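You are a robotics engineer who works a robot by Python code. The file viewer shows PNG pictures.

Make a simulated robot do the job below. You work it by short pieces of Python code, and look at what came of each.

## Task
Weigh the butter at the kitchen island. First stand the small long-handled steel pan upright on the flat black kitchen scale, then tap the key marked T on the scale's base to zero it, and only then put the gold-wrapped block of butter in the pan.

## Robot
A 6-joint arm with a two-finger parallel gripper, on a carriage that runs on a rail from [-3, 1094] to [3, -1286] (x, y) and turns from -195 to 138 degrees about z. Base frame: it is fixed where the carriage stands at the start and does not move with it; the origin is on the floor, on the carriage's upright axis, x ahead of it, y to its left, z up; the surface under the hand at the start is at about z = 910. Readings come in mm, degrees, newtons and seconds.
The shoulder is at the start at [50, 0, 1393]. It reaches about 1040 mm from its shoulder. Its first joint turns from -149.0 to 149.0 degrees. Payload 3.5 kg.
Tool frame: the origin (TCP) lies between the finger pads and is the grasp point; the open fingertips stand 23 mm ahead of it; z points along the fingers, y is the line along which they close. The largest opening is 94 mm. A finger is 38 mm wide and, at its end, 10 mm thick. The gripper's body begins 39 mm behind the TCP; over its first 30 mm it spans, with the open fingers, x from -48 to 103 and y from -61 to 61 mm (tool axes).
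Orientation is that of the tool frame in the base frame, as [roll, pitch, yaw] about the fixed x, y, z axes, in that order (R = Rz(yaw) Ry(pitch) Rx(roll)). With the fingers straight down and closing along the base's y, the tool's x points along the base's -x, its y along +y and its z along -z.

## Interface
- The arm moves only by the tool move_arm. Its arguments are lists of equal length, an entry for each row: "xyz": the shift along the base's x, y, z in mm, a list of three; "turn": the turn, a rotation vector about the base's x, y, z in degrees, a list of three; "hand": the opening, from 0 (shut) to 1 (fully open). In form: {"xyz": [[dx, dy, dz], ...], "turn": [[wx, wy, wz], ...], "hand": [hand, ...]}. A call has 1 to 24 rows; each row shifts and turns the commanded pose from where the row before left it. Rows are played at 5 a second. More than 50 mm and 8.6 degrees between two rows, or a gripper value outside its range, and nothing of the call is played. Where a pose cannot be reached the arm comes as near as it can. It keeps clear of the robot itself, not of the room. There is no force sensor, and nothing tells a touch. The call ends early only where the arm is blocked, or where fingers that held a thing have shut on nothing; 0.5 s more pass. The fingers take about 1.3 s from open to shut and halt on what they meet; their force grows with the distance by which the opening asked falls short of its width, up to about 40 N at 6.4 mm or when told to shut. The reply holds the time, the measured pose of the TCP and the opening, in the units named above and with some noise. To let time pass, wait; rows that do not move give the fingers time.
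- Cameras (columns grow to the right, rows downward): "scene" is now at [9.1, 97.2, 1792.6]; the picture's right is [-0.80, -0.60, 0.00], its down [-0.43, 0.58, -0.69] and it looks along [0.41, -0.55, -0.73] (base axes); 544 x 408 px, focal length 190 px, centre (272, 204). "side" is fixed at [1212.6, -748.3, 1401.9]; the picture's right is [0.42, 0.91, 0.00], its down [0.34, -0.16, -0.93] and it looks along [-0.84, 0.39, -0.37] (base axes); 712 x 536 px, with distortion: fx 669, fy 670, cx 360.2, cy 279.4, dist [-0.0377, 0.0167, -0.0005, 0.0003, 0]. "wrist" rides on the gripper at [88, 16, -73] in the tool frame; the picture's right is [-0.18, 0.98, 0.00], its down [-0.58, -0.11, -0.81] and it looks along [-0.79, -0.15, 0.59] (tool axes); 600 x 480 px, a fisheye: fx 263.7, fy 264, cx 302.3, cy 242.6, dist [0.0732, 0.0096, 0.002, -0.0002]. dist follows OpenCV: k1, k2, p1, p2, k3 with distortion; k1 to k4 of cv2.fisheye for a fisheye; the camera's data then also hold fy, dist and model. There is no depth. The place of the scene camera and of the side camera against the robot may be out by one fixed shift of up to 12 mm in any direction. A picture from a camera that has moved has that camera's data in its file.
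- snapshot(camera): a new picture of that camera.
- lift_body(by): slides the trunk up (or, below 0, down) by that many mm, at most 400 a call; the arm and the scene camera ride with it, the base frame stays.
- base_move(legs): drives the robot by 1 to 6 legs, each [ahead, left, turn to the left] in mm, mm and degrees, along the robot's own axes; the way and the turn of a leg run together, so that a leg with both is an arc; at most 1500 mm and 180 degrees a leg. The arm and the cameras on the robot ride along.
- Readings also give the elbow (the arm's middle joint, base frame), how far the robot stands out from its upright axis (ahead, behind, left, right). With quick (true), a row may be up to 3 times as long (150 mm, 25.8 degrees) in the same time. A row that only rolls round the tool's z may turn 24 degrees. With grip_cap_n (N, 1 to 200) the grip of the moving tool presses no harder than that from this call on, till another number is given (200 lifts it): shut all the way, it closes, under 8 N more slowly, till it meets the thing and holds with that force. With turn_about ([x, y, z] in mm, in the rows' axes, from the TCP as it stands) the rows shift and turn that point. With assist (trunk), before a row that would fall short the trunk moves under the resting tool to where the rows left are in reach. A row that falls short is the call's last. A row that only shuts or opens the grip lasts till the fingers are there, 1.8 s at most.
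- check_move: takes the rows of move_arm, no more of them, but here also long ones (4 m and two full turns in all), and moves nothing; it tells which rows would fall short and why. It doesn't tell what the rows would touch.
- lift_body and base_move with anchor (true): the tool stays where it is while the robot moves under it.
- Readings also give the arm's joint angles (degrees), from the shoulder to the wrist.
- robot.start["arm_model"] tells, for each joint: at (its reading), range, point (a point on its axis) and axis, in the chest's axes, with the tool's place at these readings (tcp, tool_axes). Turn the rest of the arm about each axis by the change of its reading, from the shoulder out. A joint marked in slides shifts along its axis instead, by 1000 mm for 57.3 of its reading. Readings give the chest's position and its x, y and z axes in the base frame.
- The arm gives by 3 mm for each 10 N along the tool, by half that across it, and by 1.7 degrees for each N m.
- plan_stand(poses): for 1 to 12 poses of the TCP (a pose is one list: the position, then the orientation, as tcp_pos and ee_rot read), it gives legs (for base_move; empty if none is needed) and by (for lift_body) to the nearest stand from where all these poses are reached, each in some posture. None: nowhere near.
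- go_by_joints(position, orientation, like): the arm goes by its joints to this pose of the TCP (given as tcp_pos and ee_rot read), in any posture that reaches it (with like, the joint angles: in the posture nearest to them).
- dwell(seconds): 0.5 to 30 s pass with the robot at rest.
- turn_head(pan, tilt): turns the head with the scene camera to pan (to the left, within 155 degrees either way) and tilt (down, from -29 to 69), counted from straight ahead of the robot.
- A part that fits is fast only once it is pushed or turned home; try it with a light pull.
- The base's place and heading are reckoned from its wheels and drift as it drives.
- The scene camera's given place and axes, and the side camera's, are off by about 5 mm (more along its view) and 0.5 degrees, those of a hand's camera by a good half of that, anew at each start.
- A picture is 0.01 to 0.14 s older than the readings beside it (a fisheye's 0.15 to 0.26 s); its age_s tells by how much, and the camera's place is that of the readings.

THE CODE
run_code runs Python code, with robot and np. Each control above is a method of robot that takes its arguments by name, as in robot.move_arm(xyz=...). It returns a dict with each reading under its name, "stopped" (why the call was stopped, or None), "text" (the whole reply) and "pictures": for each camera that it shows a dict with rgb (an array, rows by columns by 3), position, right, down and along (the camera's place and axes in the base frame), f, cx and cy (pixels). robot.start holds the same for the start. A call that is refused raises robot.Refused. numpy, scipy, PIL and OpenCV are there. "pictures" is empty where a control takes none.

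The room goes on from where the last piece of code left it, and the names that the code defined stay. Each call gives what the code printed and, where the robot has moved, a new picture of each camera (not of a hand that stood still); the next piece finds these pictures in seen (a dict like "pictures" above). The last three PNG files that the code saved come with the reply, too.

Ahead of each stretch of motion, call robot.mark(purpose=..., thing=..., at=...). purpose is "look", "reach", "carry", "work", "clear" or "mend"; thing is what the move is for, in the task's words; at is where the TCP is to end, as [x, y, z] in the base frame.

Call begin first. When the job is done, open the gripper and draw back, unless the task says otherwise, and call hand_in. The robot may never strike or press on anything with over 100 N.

Request:
begin()

```text
The code runs in /workdir/runs/start0.
time_s: 0.0
tcp_pos: [606.7, -157.3, 1221.7]
ee_rot: [-179.9, 0.0, -179.9]
gripper_width: 94.0
joint angles: [15.8, 0.0, 5.1, 5.1, 0.0, -90.0, -15.8]
elbow: [510.4, -129.1, 1394.5]
trunk travel left (down, up): [-918.0, 52.0]
robot x, y, heading: [3.1, -4.5, 0.2]
stands out: [654.0, 218.0, 1304.0, 1496.0]
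chest position: [-0.4, -0.7, 1391.8]
chest axes: [[1.0, 0.0, 0.0], [0.0, 1.0, 0.0], [0.0, 0.0, 1.0]]
head pan, tilt: [-53.4, 46.5]
at 0 s; pictures: scene, wrist, side
```

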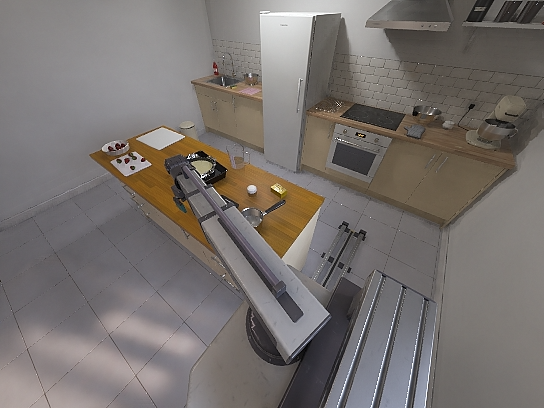

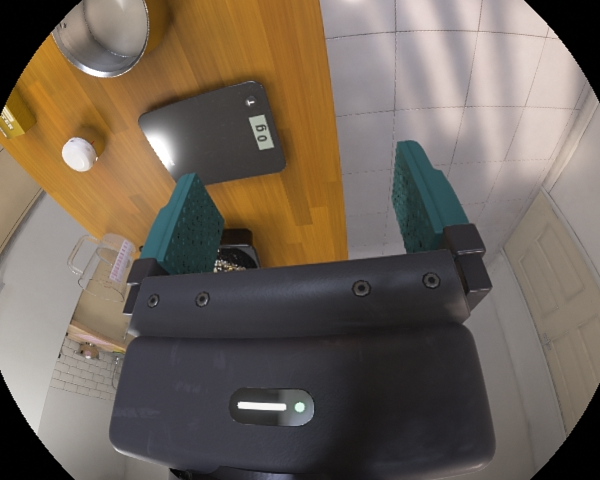

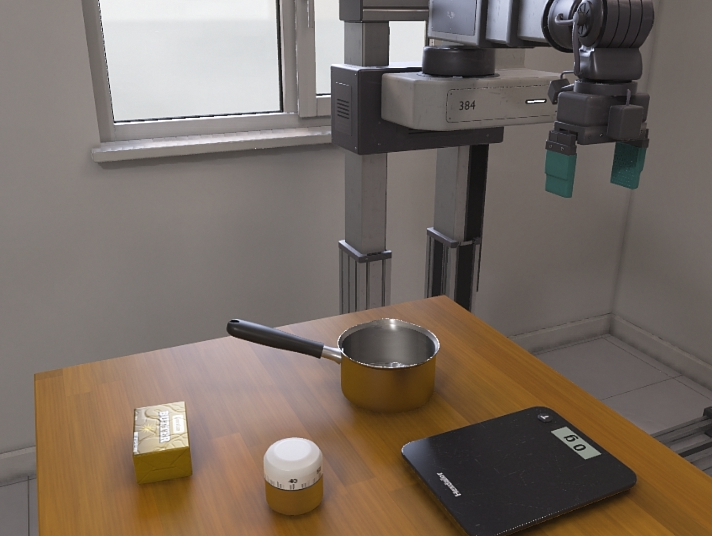

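```python
import cv2, json
from PIL import Image
s=robot.start
for k,v in s.items():
    if k not in('pictures',): print(k,v)
for k,p in s['pictures'].items():
    print(k,{a:b for a,b in p.items() if a!='rgb'})
def up(p,name,box=None,z=3):
    im=Image.fromarray(p['rgb'])
    if box: im=im.crop(box)
    im.resize((im.width*z,im.height*z),Image.LANCZOS).save(name)
P0=s['pictures']
up(P0['side'],'a.png',(200,290,660,536),3)
up(P0['wrist'],'b.png',(0,0,340,260),4)
up(P0['scene'],'c.png',(150,130,340,280),6)
```

```text
stopped None
text time_s: 0.0
tcp_pos: [606.7, -157.3, 1221.7]
ee_rot: [-179.9, 0.0, -179.9]
gripper_width: 94.0
joint angles: [15.8, 0.0, 5.1, 5.1, 0.0, -90.0, -15.8]
elbow: [510.4, -129.1, 1394.5]
trunk travel left (down, up): [-918.0, 52.0]
robot x, y, heading: [3.1, -4.5, 0.2]
stands out: [654.0, 218.0, 1304.0, 1496.0]
chest position: [-0.4, -0.7, 1391.8]
chest axes: [[1.0, 0.0, 0.0], [0.0, 1.0, 0.0], [0.0, 0.0, 1.0]]
head pan, tilt: [-53.4, 46.5]
time_s 0.0
tcp_pos [606.7, -157.3, 1221.7]
ee_rot [-179.9, 0.0, -179.9]
gripper_width 94.0
joint angles [15.8, 0.0, 5.1, 5.1, 0.0, -90.0, -15.8]
elbow [510.4, -129.1, 1394.5]
trunk travel left (down, up) [-918.0, 52.0]
robot x, y, heading [3.1, -4.5, 0.2]
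stands out [654.0, 218.0, 1304.0, 1496.0]
chest position [-0.4, -0.7, 1391.8]
chest axes [[1.0, 0.0, 0.0], [0.0, 1.0, 0.0], [0.0, 0.0, 1.0]]
head pan, tilt [-53.4, 46.5]
arm_model {'at': [15.82, 0.0, 5.1, 5.1, -0.01, -90.0, -15.82], 'range': [[-147.0, 147.0], [0.0, 0.0], [0.0, 14.0], [0.0, 14.0], [-164.0, 164.0], [-115.0, 115.0], [-172.0, 172.0]], 'point': [[50.0, 0.0, -110.0], [50.0, 0.0, 0.0], [405.1, -100.6, 0.0], [510.0, -130.3, 0.0], [510.0, -130.3, 0.0], [606.2, -157.6, 0.0], [606.2, -157.6, -65.0]], 'axis': [[0.0, 0.0, -1.0], [0.0, 0.0, 0.0], [0.9621, -0.2726, 0.0], [0.9621, -0.2726, 0.0], [0.9621, -0.2726, 0.0], [-0.2726, -0.9621, 0.0001], [-0.0001, -0.0001, -1.0]], 'slides': [False, False, True, True, False, False, False], 'tcp': [606.2, -157.6, -172.0], 'tool_axes': [[-1.0, 0.0, 0.0001], [0.0, 1.0, -0.0001], [-0.0001, -0.0001, -1.0]]}
scene {'position': array([   9.1,   97.2, 1792.6]), 'right': array([-0.8024, -0.5968,  0.    ]), 'down': array([-0.4328,  0.5819, -0.6886]), 'along': array([ 0.4109, -0.5525, -0.7252]), 'f': 189.5, 'cx': 272.0, 'cy': 204.0, 'age_s': 0.048}
wrist {'position': array([ 518.9, -141.6, 1293.4]), 'right': array([ 1.839e-01,  9.829e-01, -1.000e-04]), 'down': array([ 0.5821, -0.1088,  0.8059]), 'along': array([ 0.7921, -0.1483, -0.5922]), 'f': 263.7, 'cx': 302.3, 'cy': 242.6, 'fy': 264.0, 'dist': array([ 0.0732,  0.0096,  0.002 , -0.0002]), 'model': 'fisheye', 'age_s': 0.208}
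side {'position': array([1212.6, -748.3, 1401.9]), 'right': array([0.4177, 0.9086, 0.    ]), 'down': array([ 0.3381, -0.1554, -0.9282]), 'along': array([-0.8434,  0.3877, -0.3721]), 'f': 669.0, 'cx': 360.2, 'cy': 279.4, 'fy': 670.0, 'dist': array([-0.0377,  0.0167, -0.0005,  0.0003,  0.    ]), 'model': 'radial', 'age_s': 0.105}
at 0 s; pictures: a.png, b.png, c.png
```

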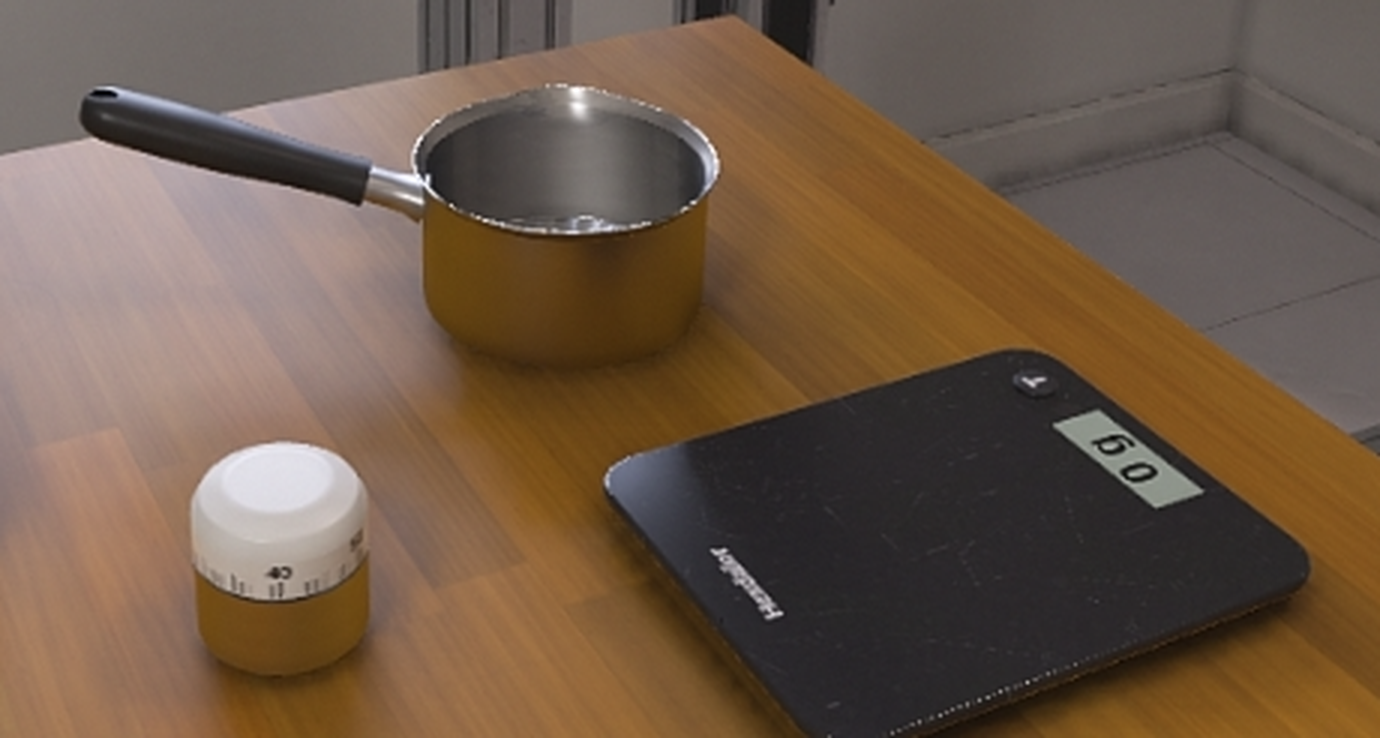

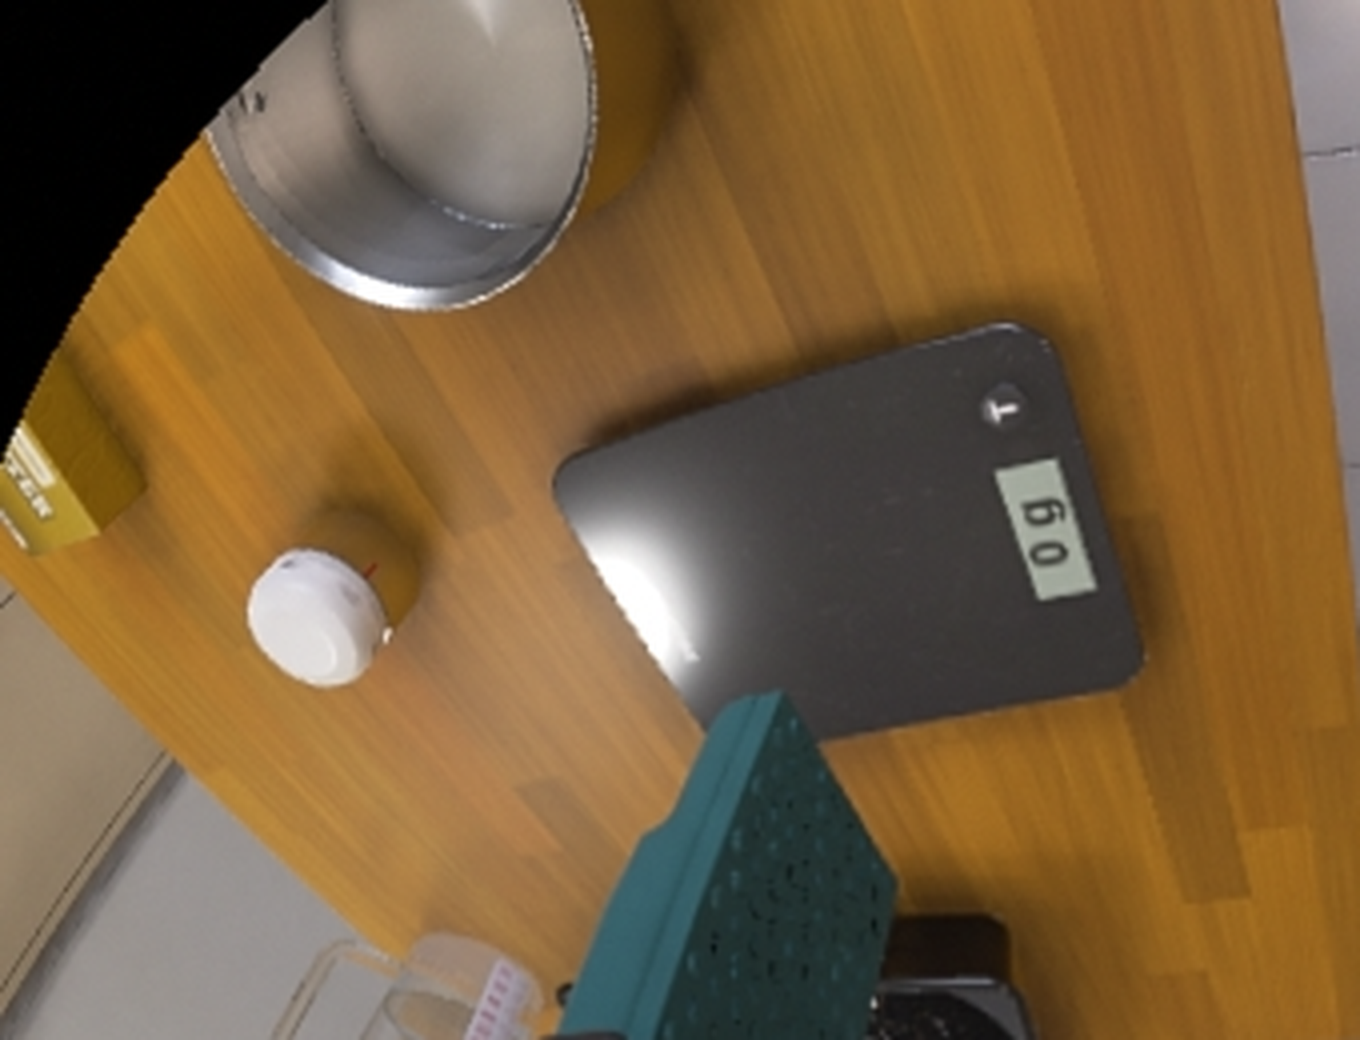

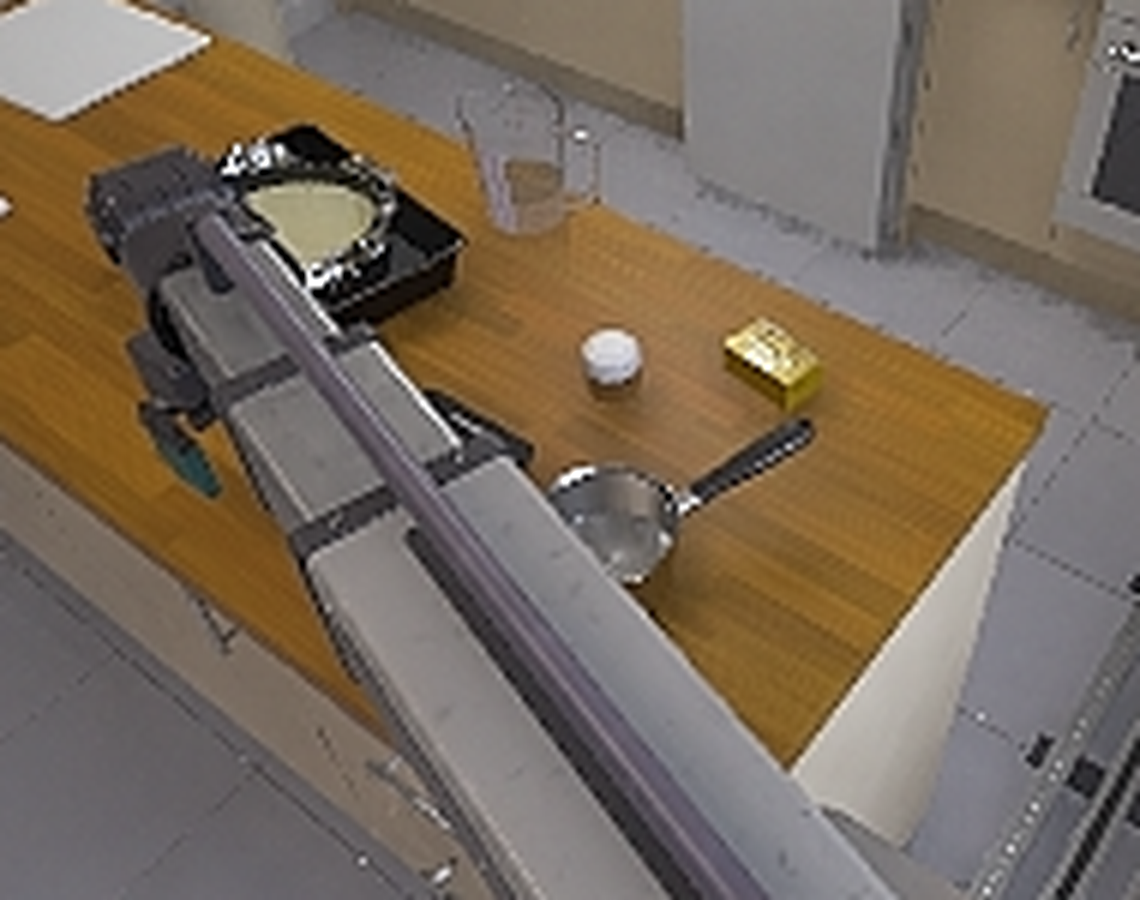

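```python
from scipy.spatial.transform import Rotation as Rot
from scipy.optimize import least_squares
np.set_printoptions(precision=1,suppress=True)
def KD(p):
    K=np.array([[p['f'],0,p['cx']],[0,p.get('fy',p['f']),p['cy']],[0,0,1.]])
    return K,np.array(p.get('dist',np.zeros(5)),float)
def Rm(p): return np.array([p['right'],p['down'],p['along']],float)
def ray(p,uv):
    K,D=KD(p); a=np.array(uv,float).reshape(1,1,2)
    n=(cv2.fisheye.undistortPoints(a,K,D) if p.get('model')=='fisheye' else cv2.undistortPoints(a,K,D)).ravel()
    d=Rm(p).T@np.array([n[0],n[1],1]); return np.array(p['position'],float),d/np.linalg.norm(d)
def proj(p,X):
    K,D=KD(p); X=np.atleast_2d(np.array(X,float)); c=(X-p['position'])@Rm(p).T
    if p.get('model')=='fisheye':
        r=np.hypot(c[:,0],c[:,1]); th=np.arctan2(r,c[:,2]); td=th*(1+D[0]*th**2+D[1]*th**4+D[2]*th**6+D[3]*th**8)
        return np.c_[K[0,0]*td*c[:,0]/r+K[0,2],K[1,1]*td*c[:,1]/r+K[1,2]]
    return cv2.projectPoints(c.reshape(-1,1,3),np.zeros(3),np.zeros(3),K,D)[0].reshape(-1,2)
def onz(p,uv,z):
    o,d=ray(p,uv); return o+d*(z-o[2])/d[2]
def tri(*obs):
    A=np.zeros((3,3));b=np.zeros(3);rs=[ray(p,uv) for p,uv in obs]
    for o,d in rs:
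        M=np.eye(3)-np.outer(d,d);A+=M;b+=M@o
    X=np.linalg.solve(A,b)
    return X,np.array([np.linalg.norm(np.cross(X-o,d)) for o,d in rs])
S,W,C=P0['side'],P0['wrist'],P0['scene']
sa=lambda x,y:(200+(x+.5)/3-.5,290+(y+.5)/3-.5)
wb=lambda x,y:((x+.5)/4-.5,(y+.5)/4-.5)
cc=lambda x,y:(150+(x+.5)/6-.5,130+(y+.5)/6-.5)
print('T',tri((S,sa(1035,381)),(W,wb(1002,409))))
for a,b in [((1053,424),(995,468)),((1099,410),(1057,458)),((1204,492),(1097,593)),((1158,508),(1038,601))]:
    print('disp',tri((S,sa(*a)),(W,wb(*b))))
print('timer top',tri((S,sa(279,477)),(W,wb(298,635)),(C,cc(611,350))))
print('handle tip',tri((S,sa(88,110)),(C,cc(810,428))))
print('handle root',tri((S,sa(366,182)),(C,cc(693,497))))
print('table corner',tri((S,(34,374)),(C,cc(1048,408))),tri((S,sa(733,15)),))if False else print(tri((S,(34,374)),(C,cc(1048,408))))
for dz in (-50,-100,-250):
    print(robot.check_move(xyz=[[-200,-300,dz]],turn=[[0,0,0]],hand=[1])['text'])
up(S,'a.png',(110,380,230,500),8)
up(S,'b.png',(215,300,455,420),6)
```

```text
T (array([ 661.3, -241.9,  931. ]), array([1.7, 1.7]))
disp (array([ 685.1, -252.2,  927.6]), array([2.2, 2.2]))
disp (array([ 686.1, -228.7,  928. ]), array([1.8, 1.8]))
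disp (array([ 747.3, -229.5,  928.2]), array([1.8, 1.8]))
disp (array([ 746.7, -253.3,  928.1]), array([2.8, 2.8]))
timer top (array([ 650.8, -562.3,  974.3]), array([ 5.7, 10.2, 12.5]))
handle tip (array([ 408.5, -567.8, 1009.2]), array([4.2, 4.2]))
handle root (array([ 462.9, -455.1,  974.6]), array([5.7, 5.7]))
(array([ 262.7, -823.4,  920.3]), array([3.5, 3.5]))
would fall short: row 1 (row 1: the arm can't take that pose from this posture; short by 353.0 mm and 0.0 degrees; the last pose is in reach with the trunk moved by -50.0 mm; with assist the robot looks for a place from which the rows are in reach)
would fall short: row 1 (row 1: the arm can't take that pose from this posture; short by 370.0 mm and 0.0 degrees; the last pose is in reach with the trunk moved by -100.0 mm; with assist the robot looks for a place from which the rows are in reach)
would fall short: row 1 (row 1: the arm can't take that pose from this posture; short by 438.0 mm and 0.0 degrees; the last pose is in reach with the trunk moved by -250.0 mm; with assist the robot looks for a place from which the rows are in reach)
at 0 s; pictures: scene, wrist, side, a.png, b.png
```

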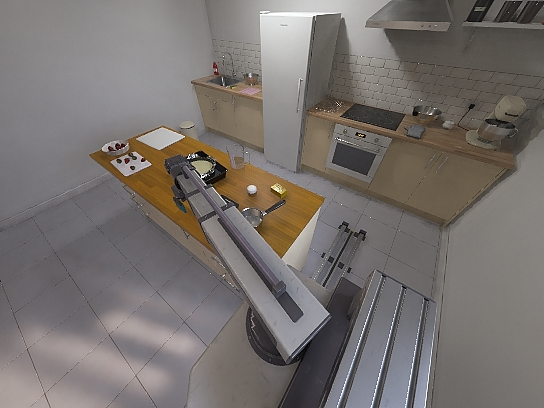

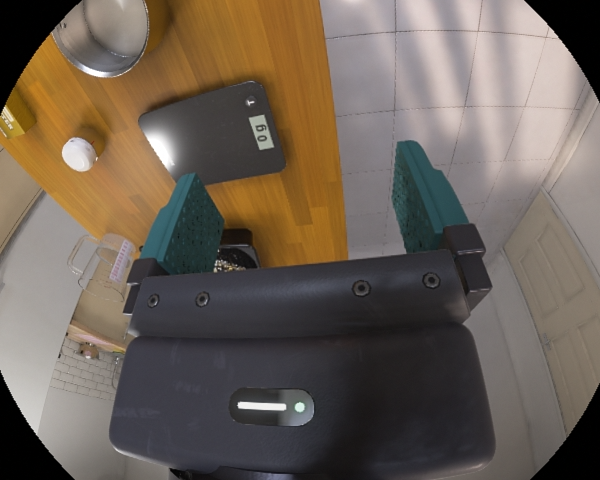

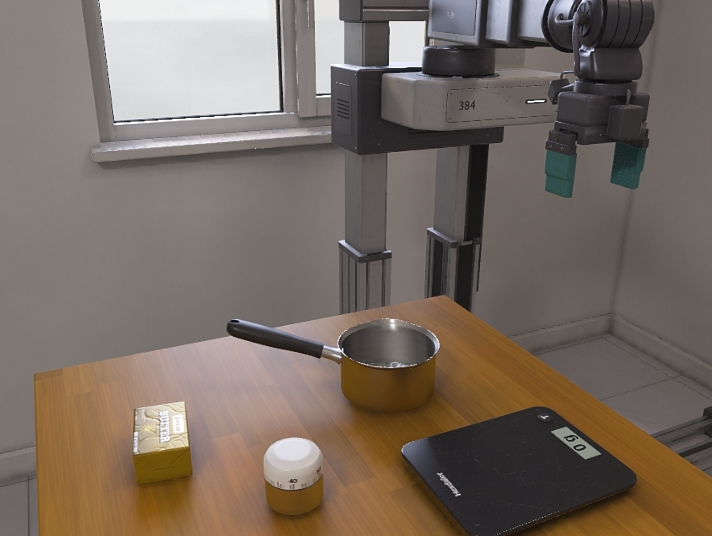

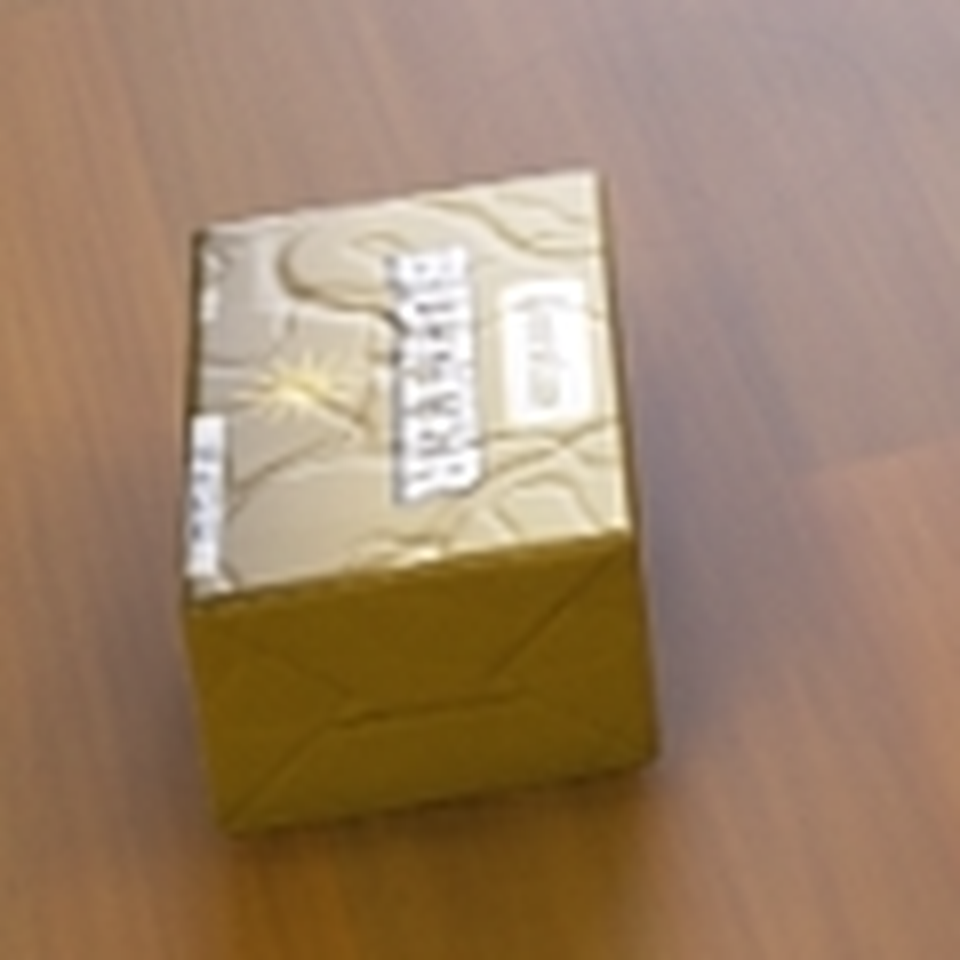

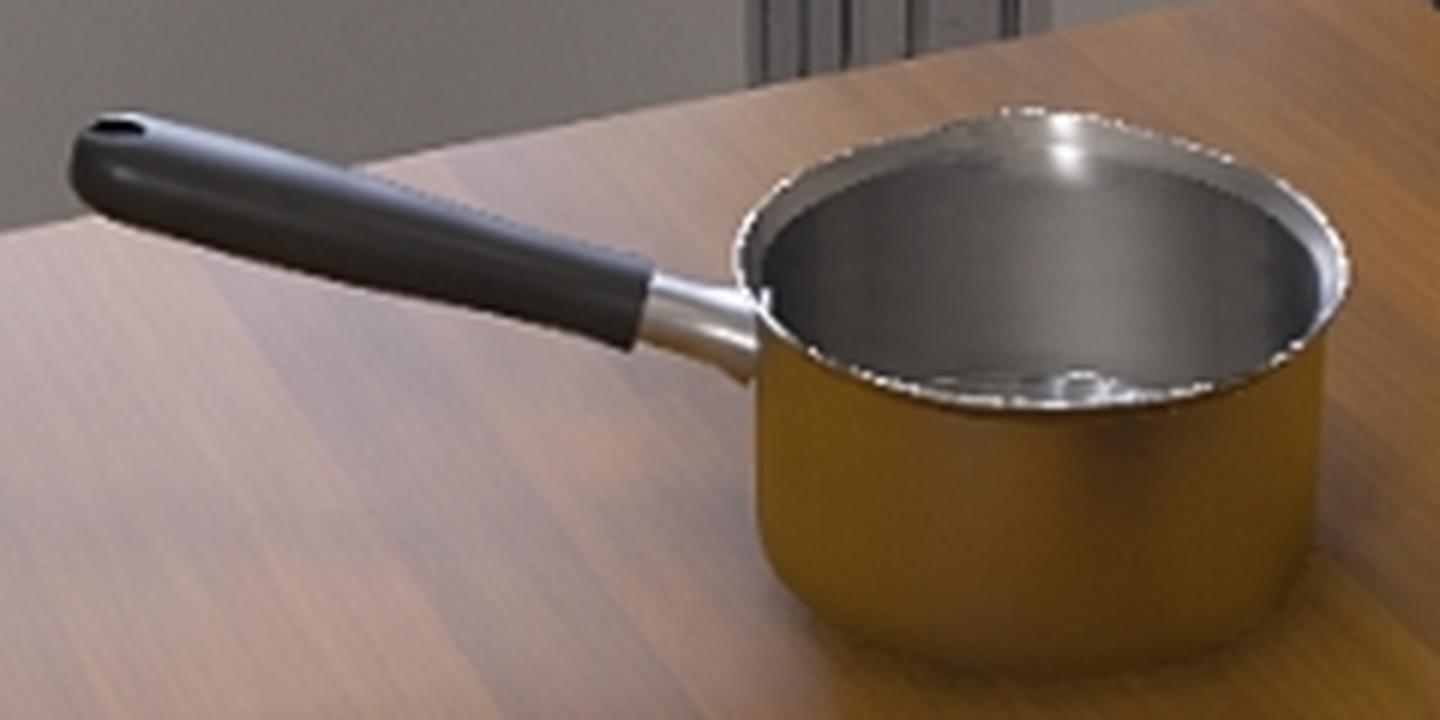

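```python
for d in ([-200,-300,0],[0,0,-5],[0,0,-15],[0,0,-30],[0,0,-45],[0,0,20],[0,0,40]):
    print(d,robot.check_move(xyz=[d],turn=[[0,0,0]],hand=[1])['text'])
print(robot.check_move(xyz=[[-10,-15,-10]]*20,turn=[[0,0,0]]*20,hand=[1]*20)['text'])
import inspect
print([m for m in dir(robot) if not m.startswith('_')])
for m in ('move_arm','lift_body','go_by_joints','check_move'):
    try: print(inspect.signature(getattr(robot,m)),getattr(robot,m).__doc__)
    except Exception as e: print(e)
```

```text
[-200, -300, 0] every row is in reach
[0, 0, -5] would fall short: row 1 (row 1: the arm can't take that pose from this posture; short by 5.0 mm and 0.0 degrees; no clear posture reaches the last pose from here; with assist the robot looks for a place from which the rows are in reach)
[0, 0, -15] would fall short: row 1 (row 1: the arm can't take that pose from this posture; short by 15.0 mm and 0.0 degrees; no clear posture reaches the last pose from here; with assist the robot looks for a place from which the rows are in reach)
[0, 0, -30] would fall short: row 1 (row 1: the arm can't take that pose from this posture; short by 30.0 mm and 0.0 degrees; no clear posture reaches the last pose from here; with assist the robot looks for a place from which the rows are in reach)
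[0, 0, -45] would fall short: row 1 (row 1: the arm can't take that pose from this posture; short by 45.0 mm and 0.0 degrees; no clear posture reaches the last pose from here; with assist the robot looks for a place from which the rows are in reach)
[0, 0, 20] would fall short: row 1 (row 1: the arm can't take that pose from this posture; short by 20.0 mm and 0.0 degrees; no clear posture reaches the last pose from here; with assist the robot looks for a place from which the rows are in reach)
[0, 0, 40] would fall short: row 1 (row 1: the arm can't take that pose from this posture; short by 40.0 mm and 0.0 degrees; no clear posture reaches the last pose from here; with assist the robot looks for a place from which the rows are in reach)
would fall short: row 1, 2, 3, 4, 5, 6, 7, 8, 9, 10, 11, 12, 13, 14, 15, 16, 17, 18, 19, 20 (row 1: the arm can't take that pose from this posture; short by 19.0 mm and 0.0 degrees; the last pose is in reach with the trunk moved by -200.0 mm; with assist the robot looks for a place from which the rows are in reach)
['Refused', 'start']
(**given) None
(**given) None
(**given) None
(**given) None
at 0 s; pictures: scene, wrist, side
```

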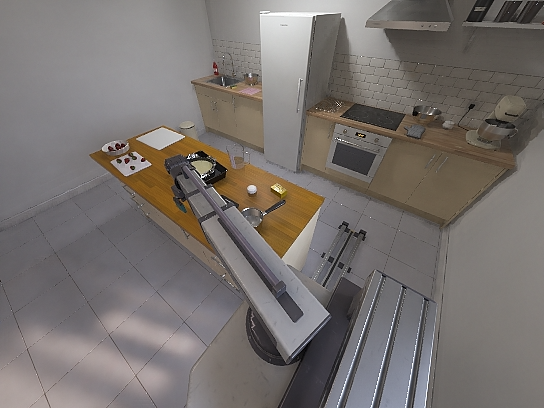

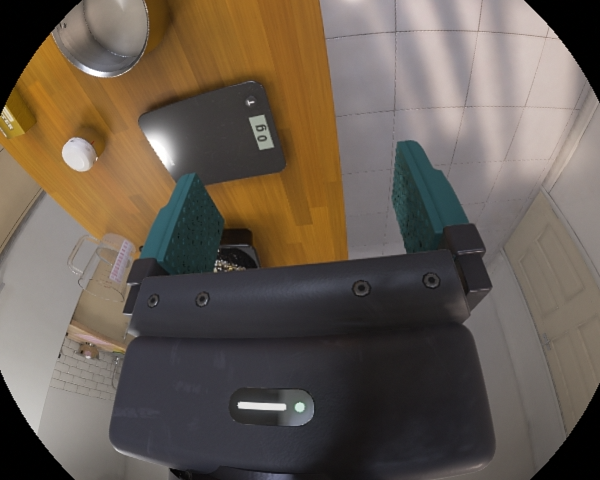

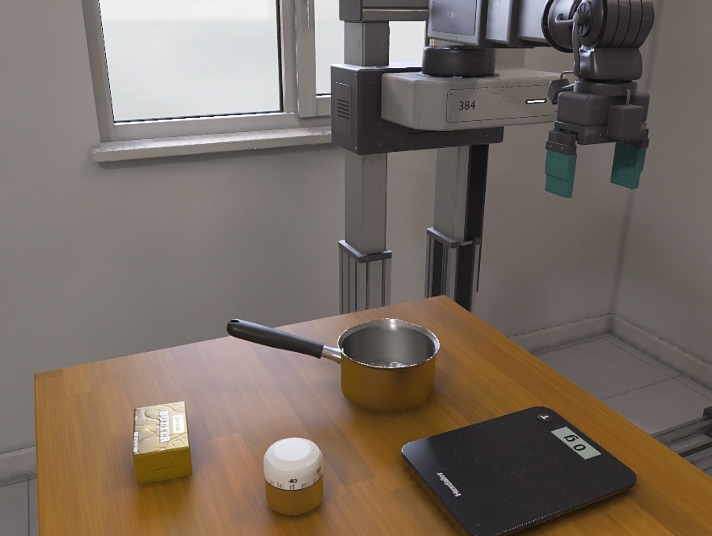

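```python
def avg(cam,n=6):
    ps=[robot.snapshot(camera=cam)['pictures'][cam] for _ in range(n)]
    p=dict(ps[-1]); p['rgb']=np.mean([q['rgb'].astype(float) for q in ps],0).round().astype(np.uint8)
    for k in('position','right','down','along'): p[k]=np.mean([q[k] for q in ps],0)
    return p
S0,W0,C0=avg('side'),avg('wrist'),avg('scene')
print(W0['position'],W['position'])
def view(p,name,box,z,pts=(),lines=(),gam=1.0):
    im=Image.fromarray(p['rgb']).crop(box); im=np.array(im.resize((im.width*z,im.height*z),Image.BICUBIC))
    if gam!=1: im=(255*(im/255.)**gam).astype(np.uint8)
    f=lambda X:((proj(p,X)-np.array(box[:2])+.5)*z-.5)
    for X in pts:
        for q in f(X): cv2.drawMarker(im,tuple(int(round(v)) for v in q),(255,0,0),cv2.MARKER_CROSS,12,1)
    for L in lines: cv2.polylines(im,[f(L).round().astype(np.int32)],False,(0,255,0),1,cv2.LINE_AA)
    Image.fromarray(im).save(name)
def px(box,z): return lambda x,y:(box[0]+(x+.5)/z-.5,box[1]+(y+.5)/z-.5)
t=np.array([606.2,-157.8,1220.5])
tips=[t+[sx*19,sy*47,-23] for sx in(-1,1) for sy in(-1,1)]
view(S0,'a.png',(520,60,680,210),7,pts=tips,gam=.7)
sb=px((215,300),6); s8=px((110,380),8)
rimS=[sb(*q) for q in [(735,265),(780,187),(850,152),(1225,157),(1300,195),(1350,270),(1300,350),(1200,390),(1060,407),(900,388),(812,353)]]
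rimW=[wb(*q) for q in [(207,135),(250,215),(330,283),(430,309),(520,275),(575,200),(595,110),(580,15)]]
def res(v):
    return [np.hypot(*(onz(p,q,v[2])[:2]-v[:2]))-v[3] for p,qs in((S0,rimS),(W0,rimW)) for q in qs]
r=least_squares(res,[500,-380,985,60]);print(r.x,r.fun)
for z in (940,945,950):
    B=np.array([onz(S0,s8(*q),z) for q in[(200,228),(598,170),(630,532),(188,600)]]);print(z,B,np.linalg.norm(B-np.roll(B,1,0),axis=1))
for z in (910,914): print([onz(S0,s8(*q),z) for q in[(222,838),(660,760)]])
print('butter corner top',tri((S0,s8(630,532)),(W0,wb(99,535))),'bot',tri((S0,s8(660,760)),(W0,wb(147,487))),tri((S0,s8(188,600)),(W0,wb(29,558))))
print('scale');
for q in [(575,455),(780,385),(985,325),(1058,355),(1143,645),(1115,690),(850,737),(555,500),(700,725)]: print(onz(W0,wb(*q),928))
for q in [(640,455),(990,352),(1060,365),(1300,548),(1290,595),(900,733),(790,725),(608,497)]: print('s',onz(S0,sa(*q),928))
view(S0,'b.png',(390,390,650,536),5,gam=.5)
```

```text
[ 518.9 -141.6 1293.4] [ 518.9 -141.6 1293.4]
[ 484.4 -370.8  980.5   69.6] [ 0.9  1.2  1.2 -0.2 -0.2  0.2  0.6 -0.  -0.   0.1 -0.1 -2.6 -1.1 -0.2
  1.1  0.9  0.1 -0.3 -1.7]
940 [[ 442.2 -706.9  940. ]
 [ 450.9 -646.2  940. ]
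 [ 550.  -661.   940. ]
 [ 540.4 -721.3  940. ]] [ 99.3  61.3 100.2  61. ]
945 [[ 450.5 -707.4  945. ]
 [ 459.2 -647.3  945. ]
 [ 557.2 -662.   945. ]
 [ 547.7 -721.6  945. ]] [98.2 60.6 99.1 60.3]
950 [[ 458.9 -707.8  950. ]
 [ 467.4 -648.5  950. ]
 [ 564.4 -662.9  950. ]
 [ 555.  -721.8  950. ]] [97.2 60.  98.  59.7]
[array([ 555.4, -722.4,  910. ]), array([ 563.5, -662.4,  910. ])]
[array([ 560.8, -722.6,  914. ]), array([ 568.8, -663.1,  914. ])]
butter corner top (array([ 563.4, -661.7,  947.3]), array([1.9, 1.9])) bot (array([ 562.4, -661.7,  908.1]), array([1., 1.])) (array([ 553.3, -720.9,  947. ]), array([1.8, 1.8]))
scale
[ 630.3 -413.1  928. ]
[ 630.7 -319.5  928. ]
[ 629.7 -240.3  928. ]
[ 646.2 -218.9  928. ]
[ 775.2 -218.5  928. ]
[ 796.3 -236.   928. ]
[ 795.9 -363.9  928. ]
[ 644.9 -433.2  928. ]
[ 770.8 -433.3  928. ]
s [ 634.4 -413.4  928. ]
s [ 632.6 -240.4  928. ]
s [ 653.5 -219.7  928. ]
s [ 789.2 -219.5  928. ]
s [ 807.5 -242.8  928. ]
s [ 804.5 -410.2  928. ]
s [ 786.2 -440.8  928. ]
s [ 653.1 -437.7  928. ]
at 0 s; pictures: a.png, b.png
```

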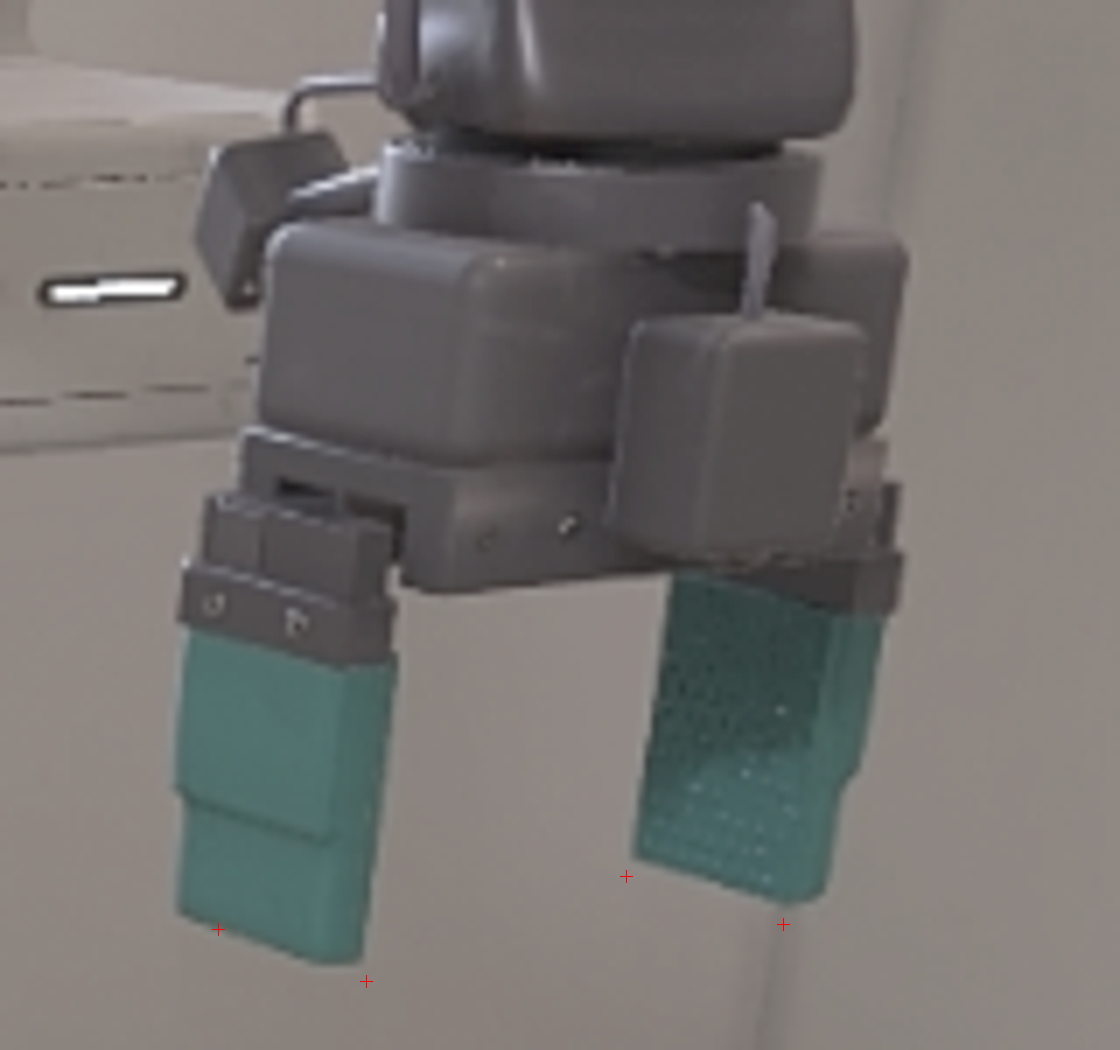

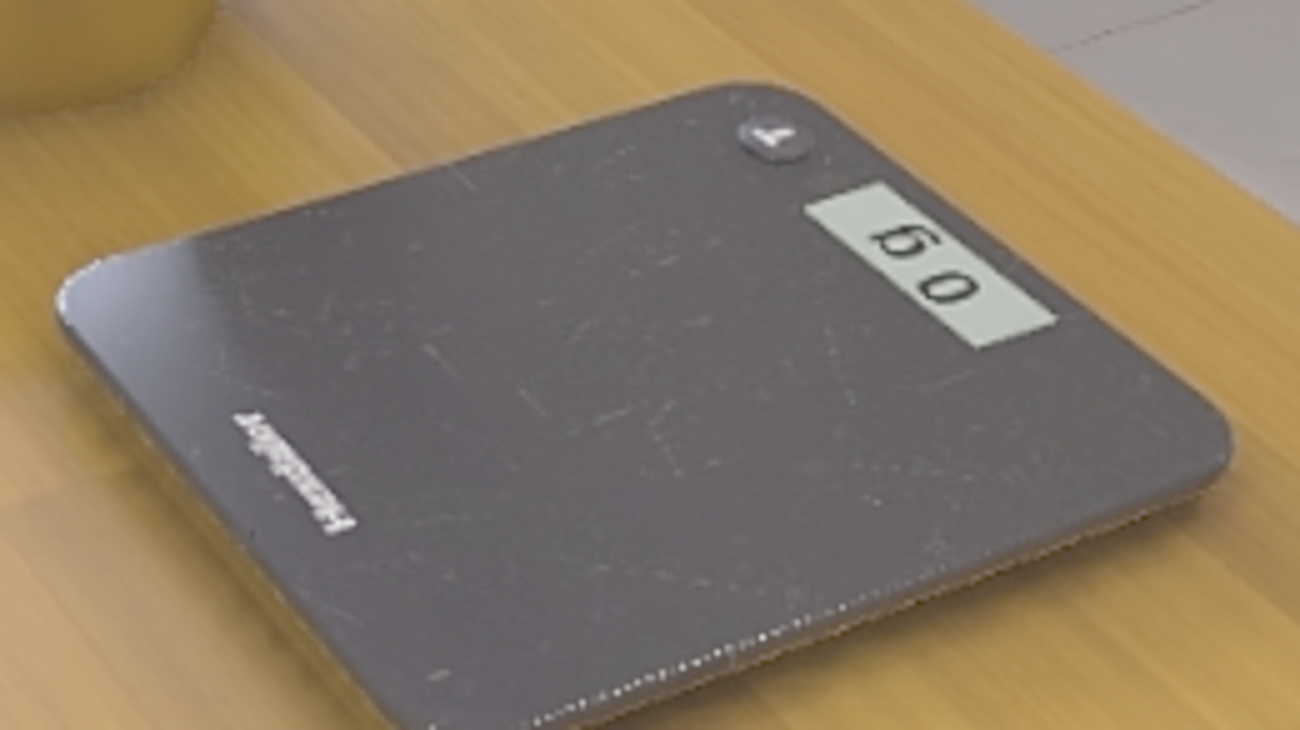

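```python
sp=onz(S0,sb(1015,110),981); print('spout',sp,np.degrees(np.arctan2(sp[1]+370.8,sp[0]-484.4)))
pc=np.array([484.4,-370.8])
def onplane(p,uv,c,ang):
    o,d=ray(p,uv); n=np.array([-np.sin(np.radians(ang)),np.cos(np.radians(ang)),0]); return o+d*((np.r_[c,0]-o)@n)/(d@n)
circ=lambda c,R,z:np.array([[c[0]+R*np.cos(a),c[1]+R*np.sin(a),z] for a in np.linspace(0,2*np.pi,73)])
L=[]
for ang in(-105,-112,-119):
    a,b=onplane(S0,sb(645,307),pc,ang),onplane(S0,sb(72,160),pc,ang); print(ang,a,b,np.linalg.norm(a[:2]-pc),np.linalg.norm(b[:2]-pc)); L.append(np.array([a,b]))
B=np.array([onz(S0,s8(*q),947) for q in[(200,228),(598,170),(630,532),(188,600),(200,228)]])
view(C0,'a.png',(230,175,300,235),14,lines=L+[B,circ(pc,69.6,980.5)])
view(W0,'b.png',(20,0,200,100),7,lines=[np.array([np.r_[pc+63*np.array([np.cos(np.radians(a)),np.sin(np.radians(a))]),z] for z in(940,975)]) for a in(-105,-112,-119)]+[circ(pc,69.6,980.5)])
```

```text
spout [ 412. -342.  981.] 158.26870487021074
-105 [ 460.7 -459.4  975.8] [ 428.6 -579.1 1022.5] 91.73839709738034 215.6070596788476
-112 [ 450.2 -455.4  969.9] [ 402.5 -573.4 1009.9] 91.24658767803436 218.54742724925825
-119 [ 439.7 -451.4  963.9] [ 375.3 -567.6  996.7] 92.12608762437267 224.96924606945817
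at 0 s; pictures: a.png, b.png
```

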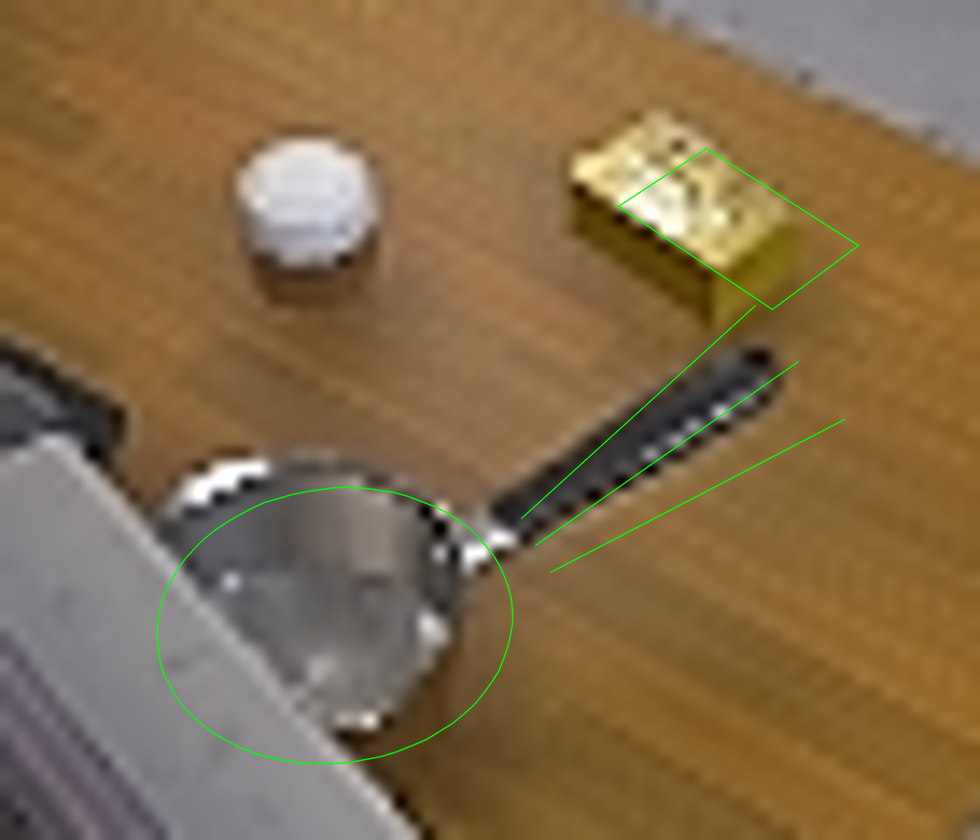

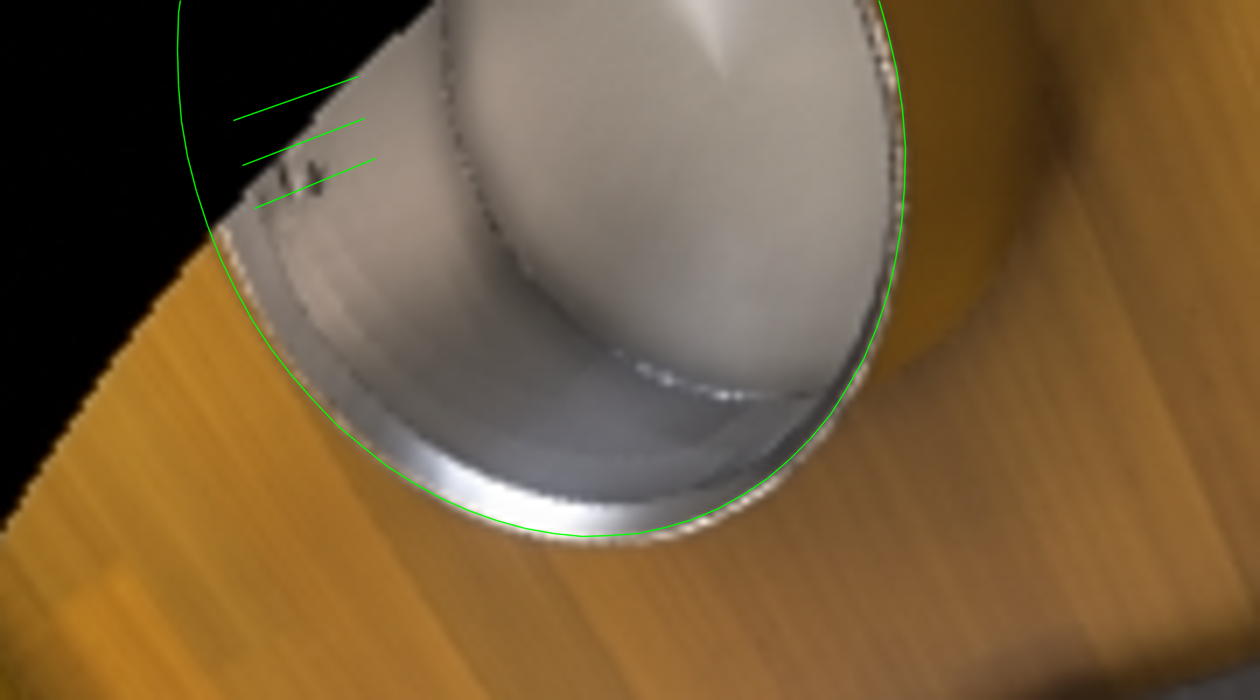

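```python
print('bracket',[onz(C0,q,1282) for q in[(190,375),(243,303),(187,405)]],'table',onz(S0,(34,374),910),onz(S0,(444,295),910))
st={'r':robot.start}
def Rt(r): return Rot.from_euler('xyz',r['ee_rot'],degrees=True)
def head(r): 
    x=Rt(r).as_matrix()[:,0]; return np.degrees(np.arctan2(x[1],x[0]))
def rep(r):
    st['r']=r; print(r['time_s'],r['tcp_pos'],r['ee_rot'],'w',r['gripper_width'],r['joint angles'],'chest',r['chest position'],'stopped',r['stopped']); return r
def rows(xy,hd,hand,n=None,h0=None,vmax=35,wmax=7):
    r=st['r']; d=np.array(xy[:2],float)-r['tcp_pos'][:2]; w=(hd-head(r)+180)%360-180
    if n is None: n=int(max(2,np.ceil(1.5*np.linalg.norm(d)/vmax),np.ceil(1.5*abs(w)/wmax)))
    u=np.linspace(0,1,n+1); s=3*u**2-2*u**3; ds=np.diff(s)
    hs=[hand]*n if h0 is None else [float(h0+(hand-h0)*k) for k in u[1:]]
    return dict(xyz=[[float(d[0]*k),float(d[1]*k),0.] for k in ds],turn=[[0.,0.,float(w*k)] for k in ds],hand=hs)
R=rows([441,-475],-112.5,0.6)
print(len(R['xyz']),robot.check_move(**R)['text'])
robot.mark(purpose='reach',thing='small long-handled steel pan',at=[441,-475,978])
rep(robot.move_arm(**R));
```

```text
bracket [array([ 148.5,  184.7, 1282. ]), array([ 153.9,   23.2, 1282. ]), array([ 118.5,  213.8, 1282. ])] table [ 236.8 -827.9  910. ] [ 234.2 -126.2  910. ]
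16 every row is in reach
3.8 [440.6, -476.5, 1219.7] [-179.8, -0.2, -112.7] w 55.8 [50.6, 0.0, 6.1, 6.1, -0.1, -89.8, -117.9] chest [-0.4, -0.8, 1391.8] stopped None
at 4 s; pictures: scene, wrist, side
```

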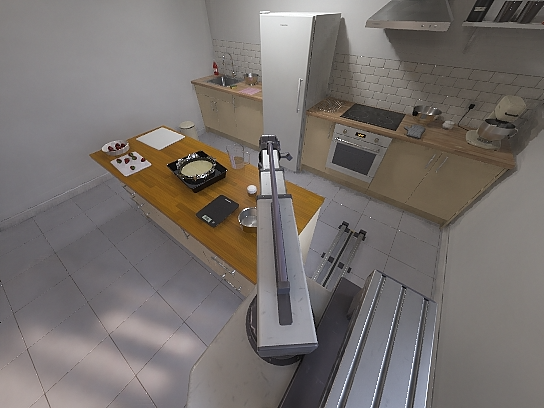

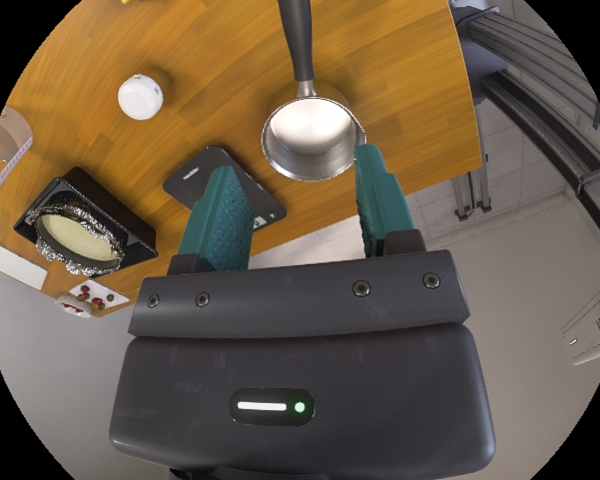

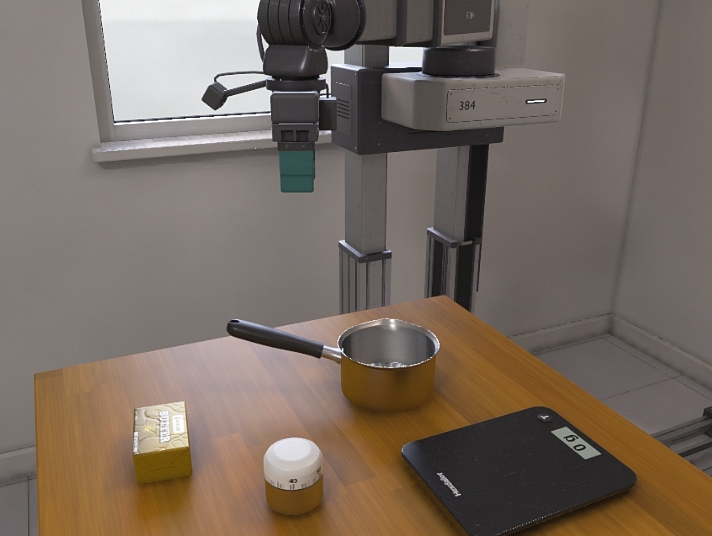

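```python
W1,S1=avg('wrist'),avg('side')
Lh=np.array([[450.2,-455.4,969.9],[402.5,-573.4,1009.9]])
view(W1,'a.png',(230,0,400,190),6,lines=[Lh,circ(pc,69.6,980.5)],pts=[[440.6,-476.5,976]])
def toolpts(r,P): return np.array(r['tcp_pos'])+Rt(r).apply(P)
def tipsof(r): 
    w=r['gripper_width']/2; return toolpts(r,[[sx*19,sy*w,23] for sx in(-1,1) for sy in(-1,1)])
view(S1,'b.png',(190,60,350,210),6,pts=tipsof(st['r']),gam=.7)
view(W1,'c.png',(100,60,420,280),4,pts=list(tipsof(st['r']))+[[661.3,-241.9,931]],gam=.7)
```

```text
at 4 s; pictures: a.png, b.png, c.png
```

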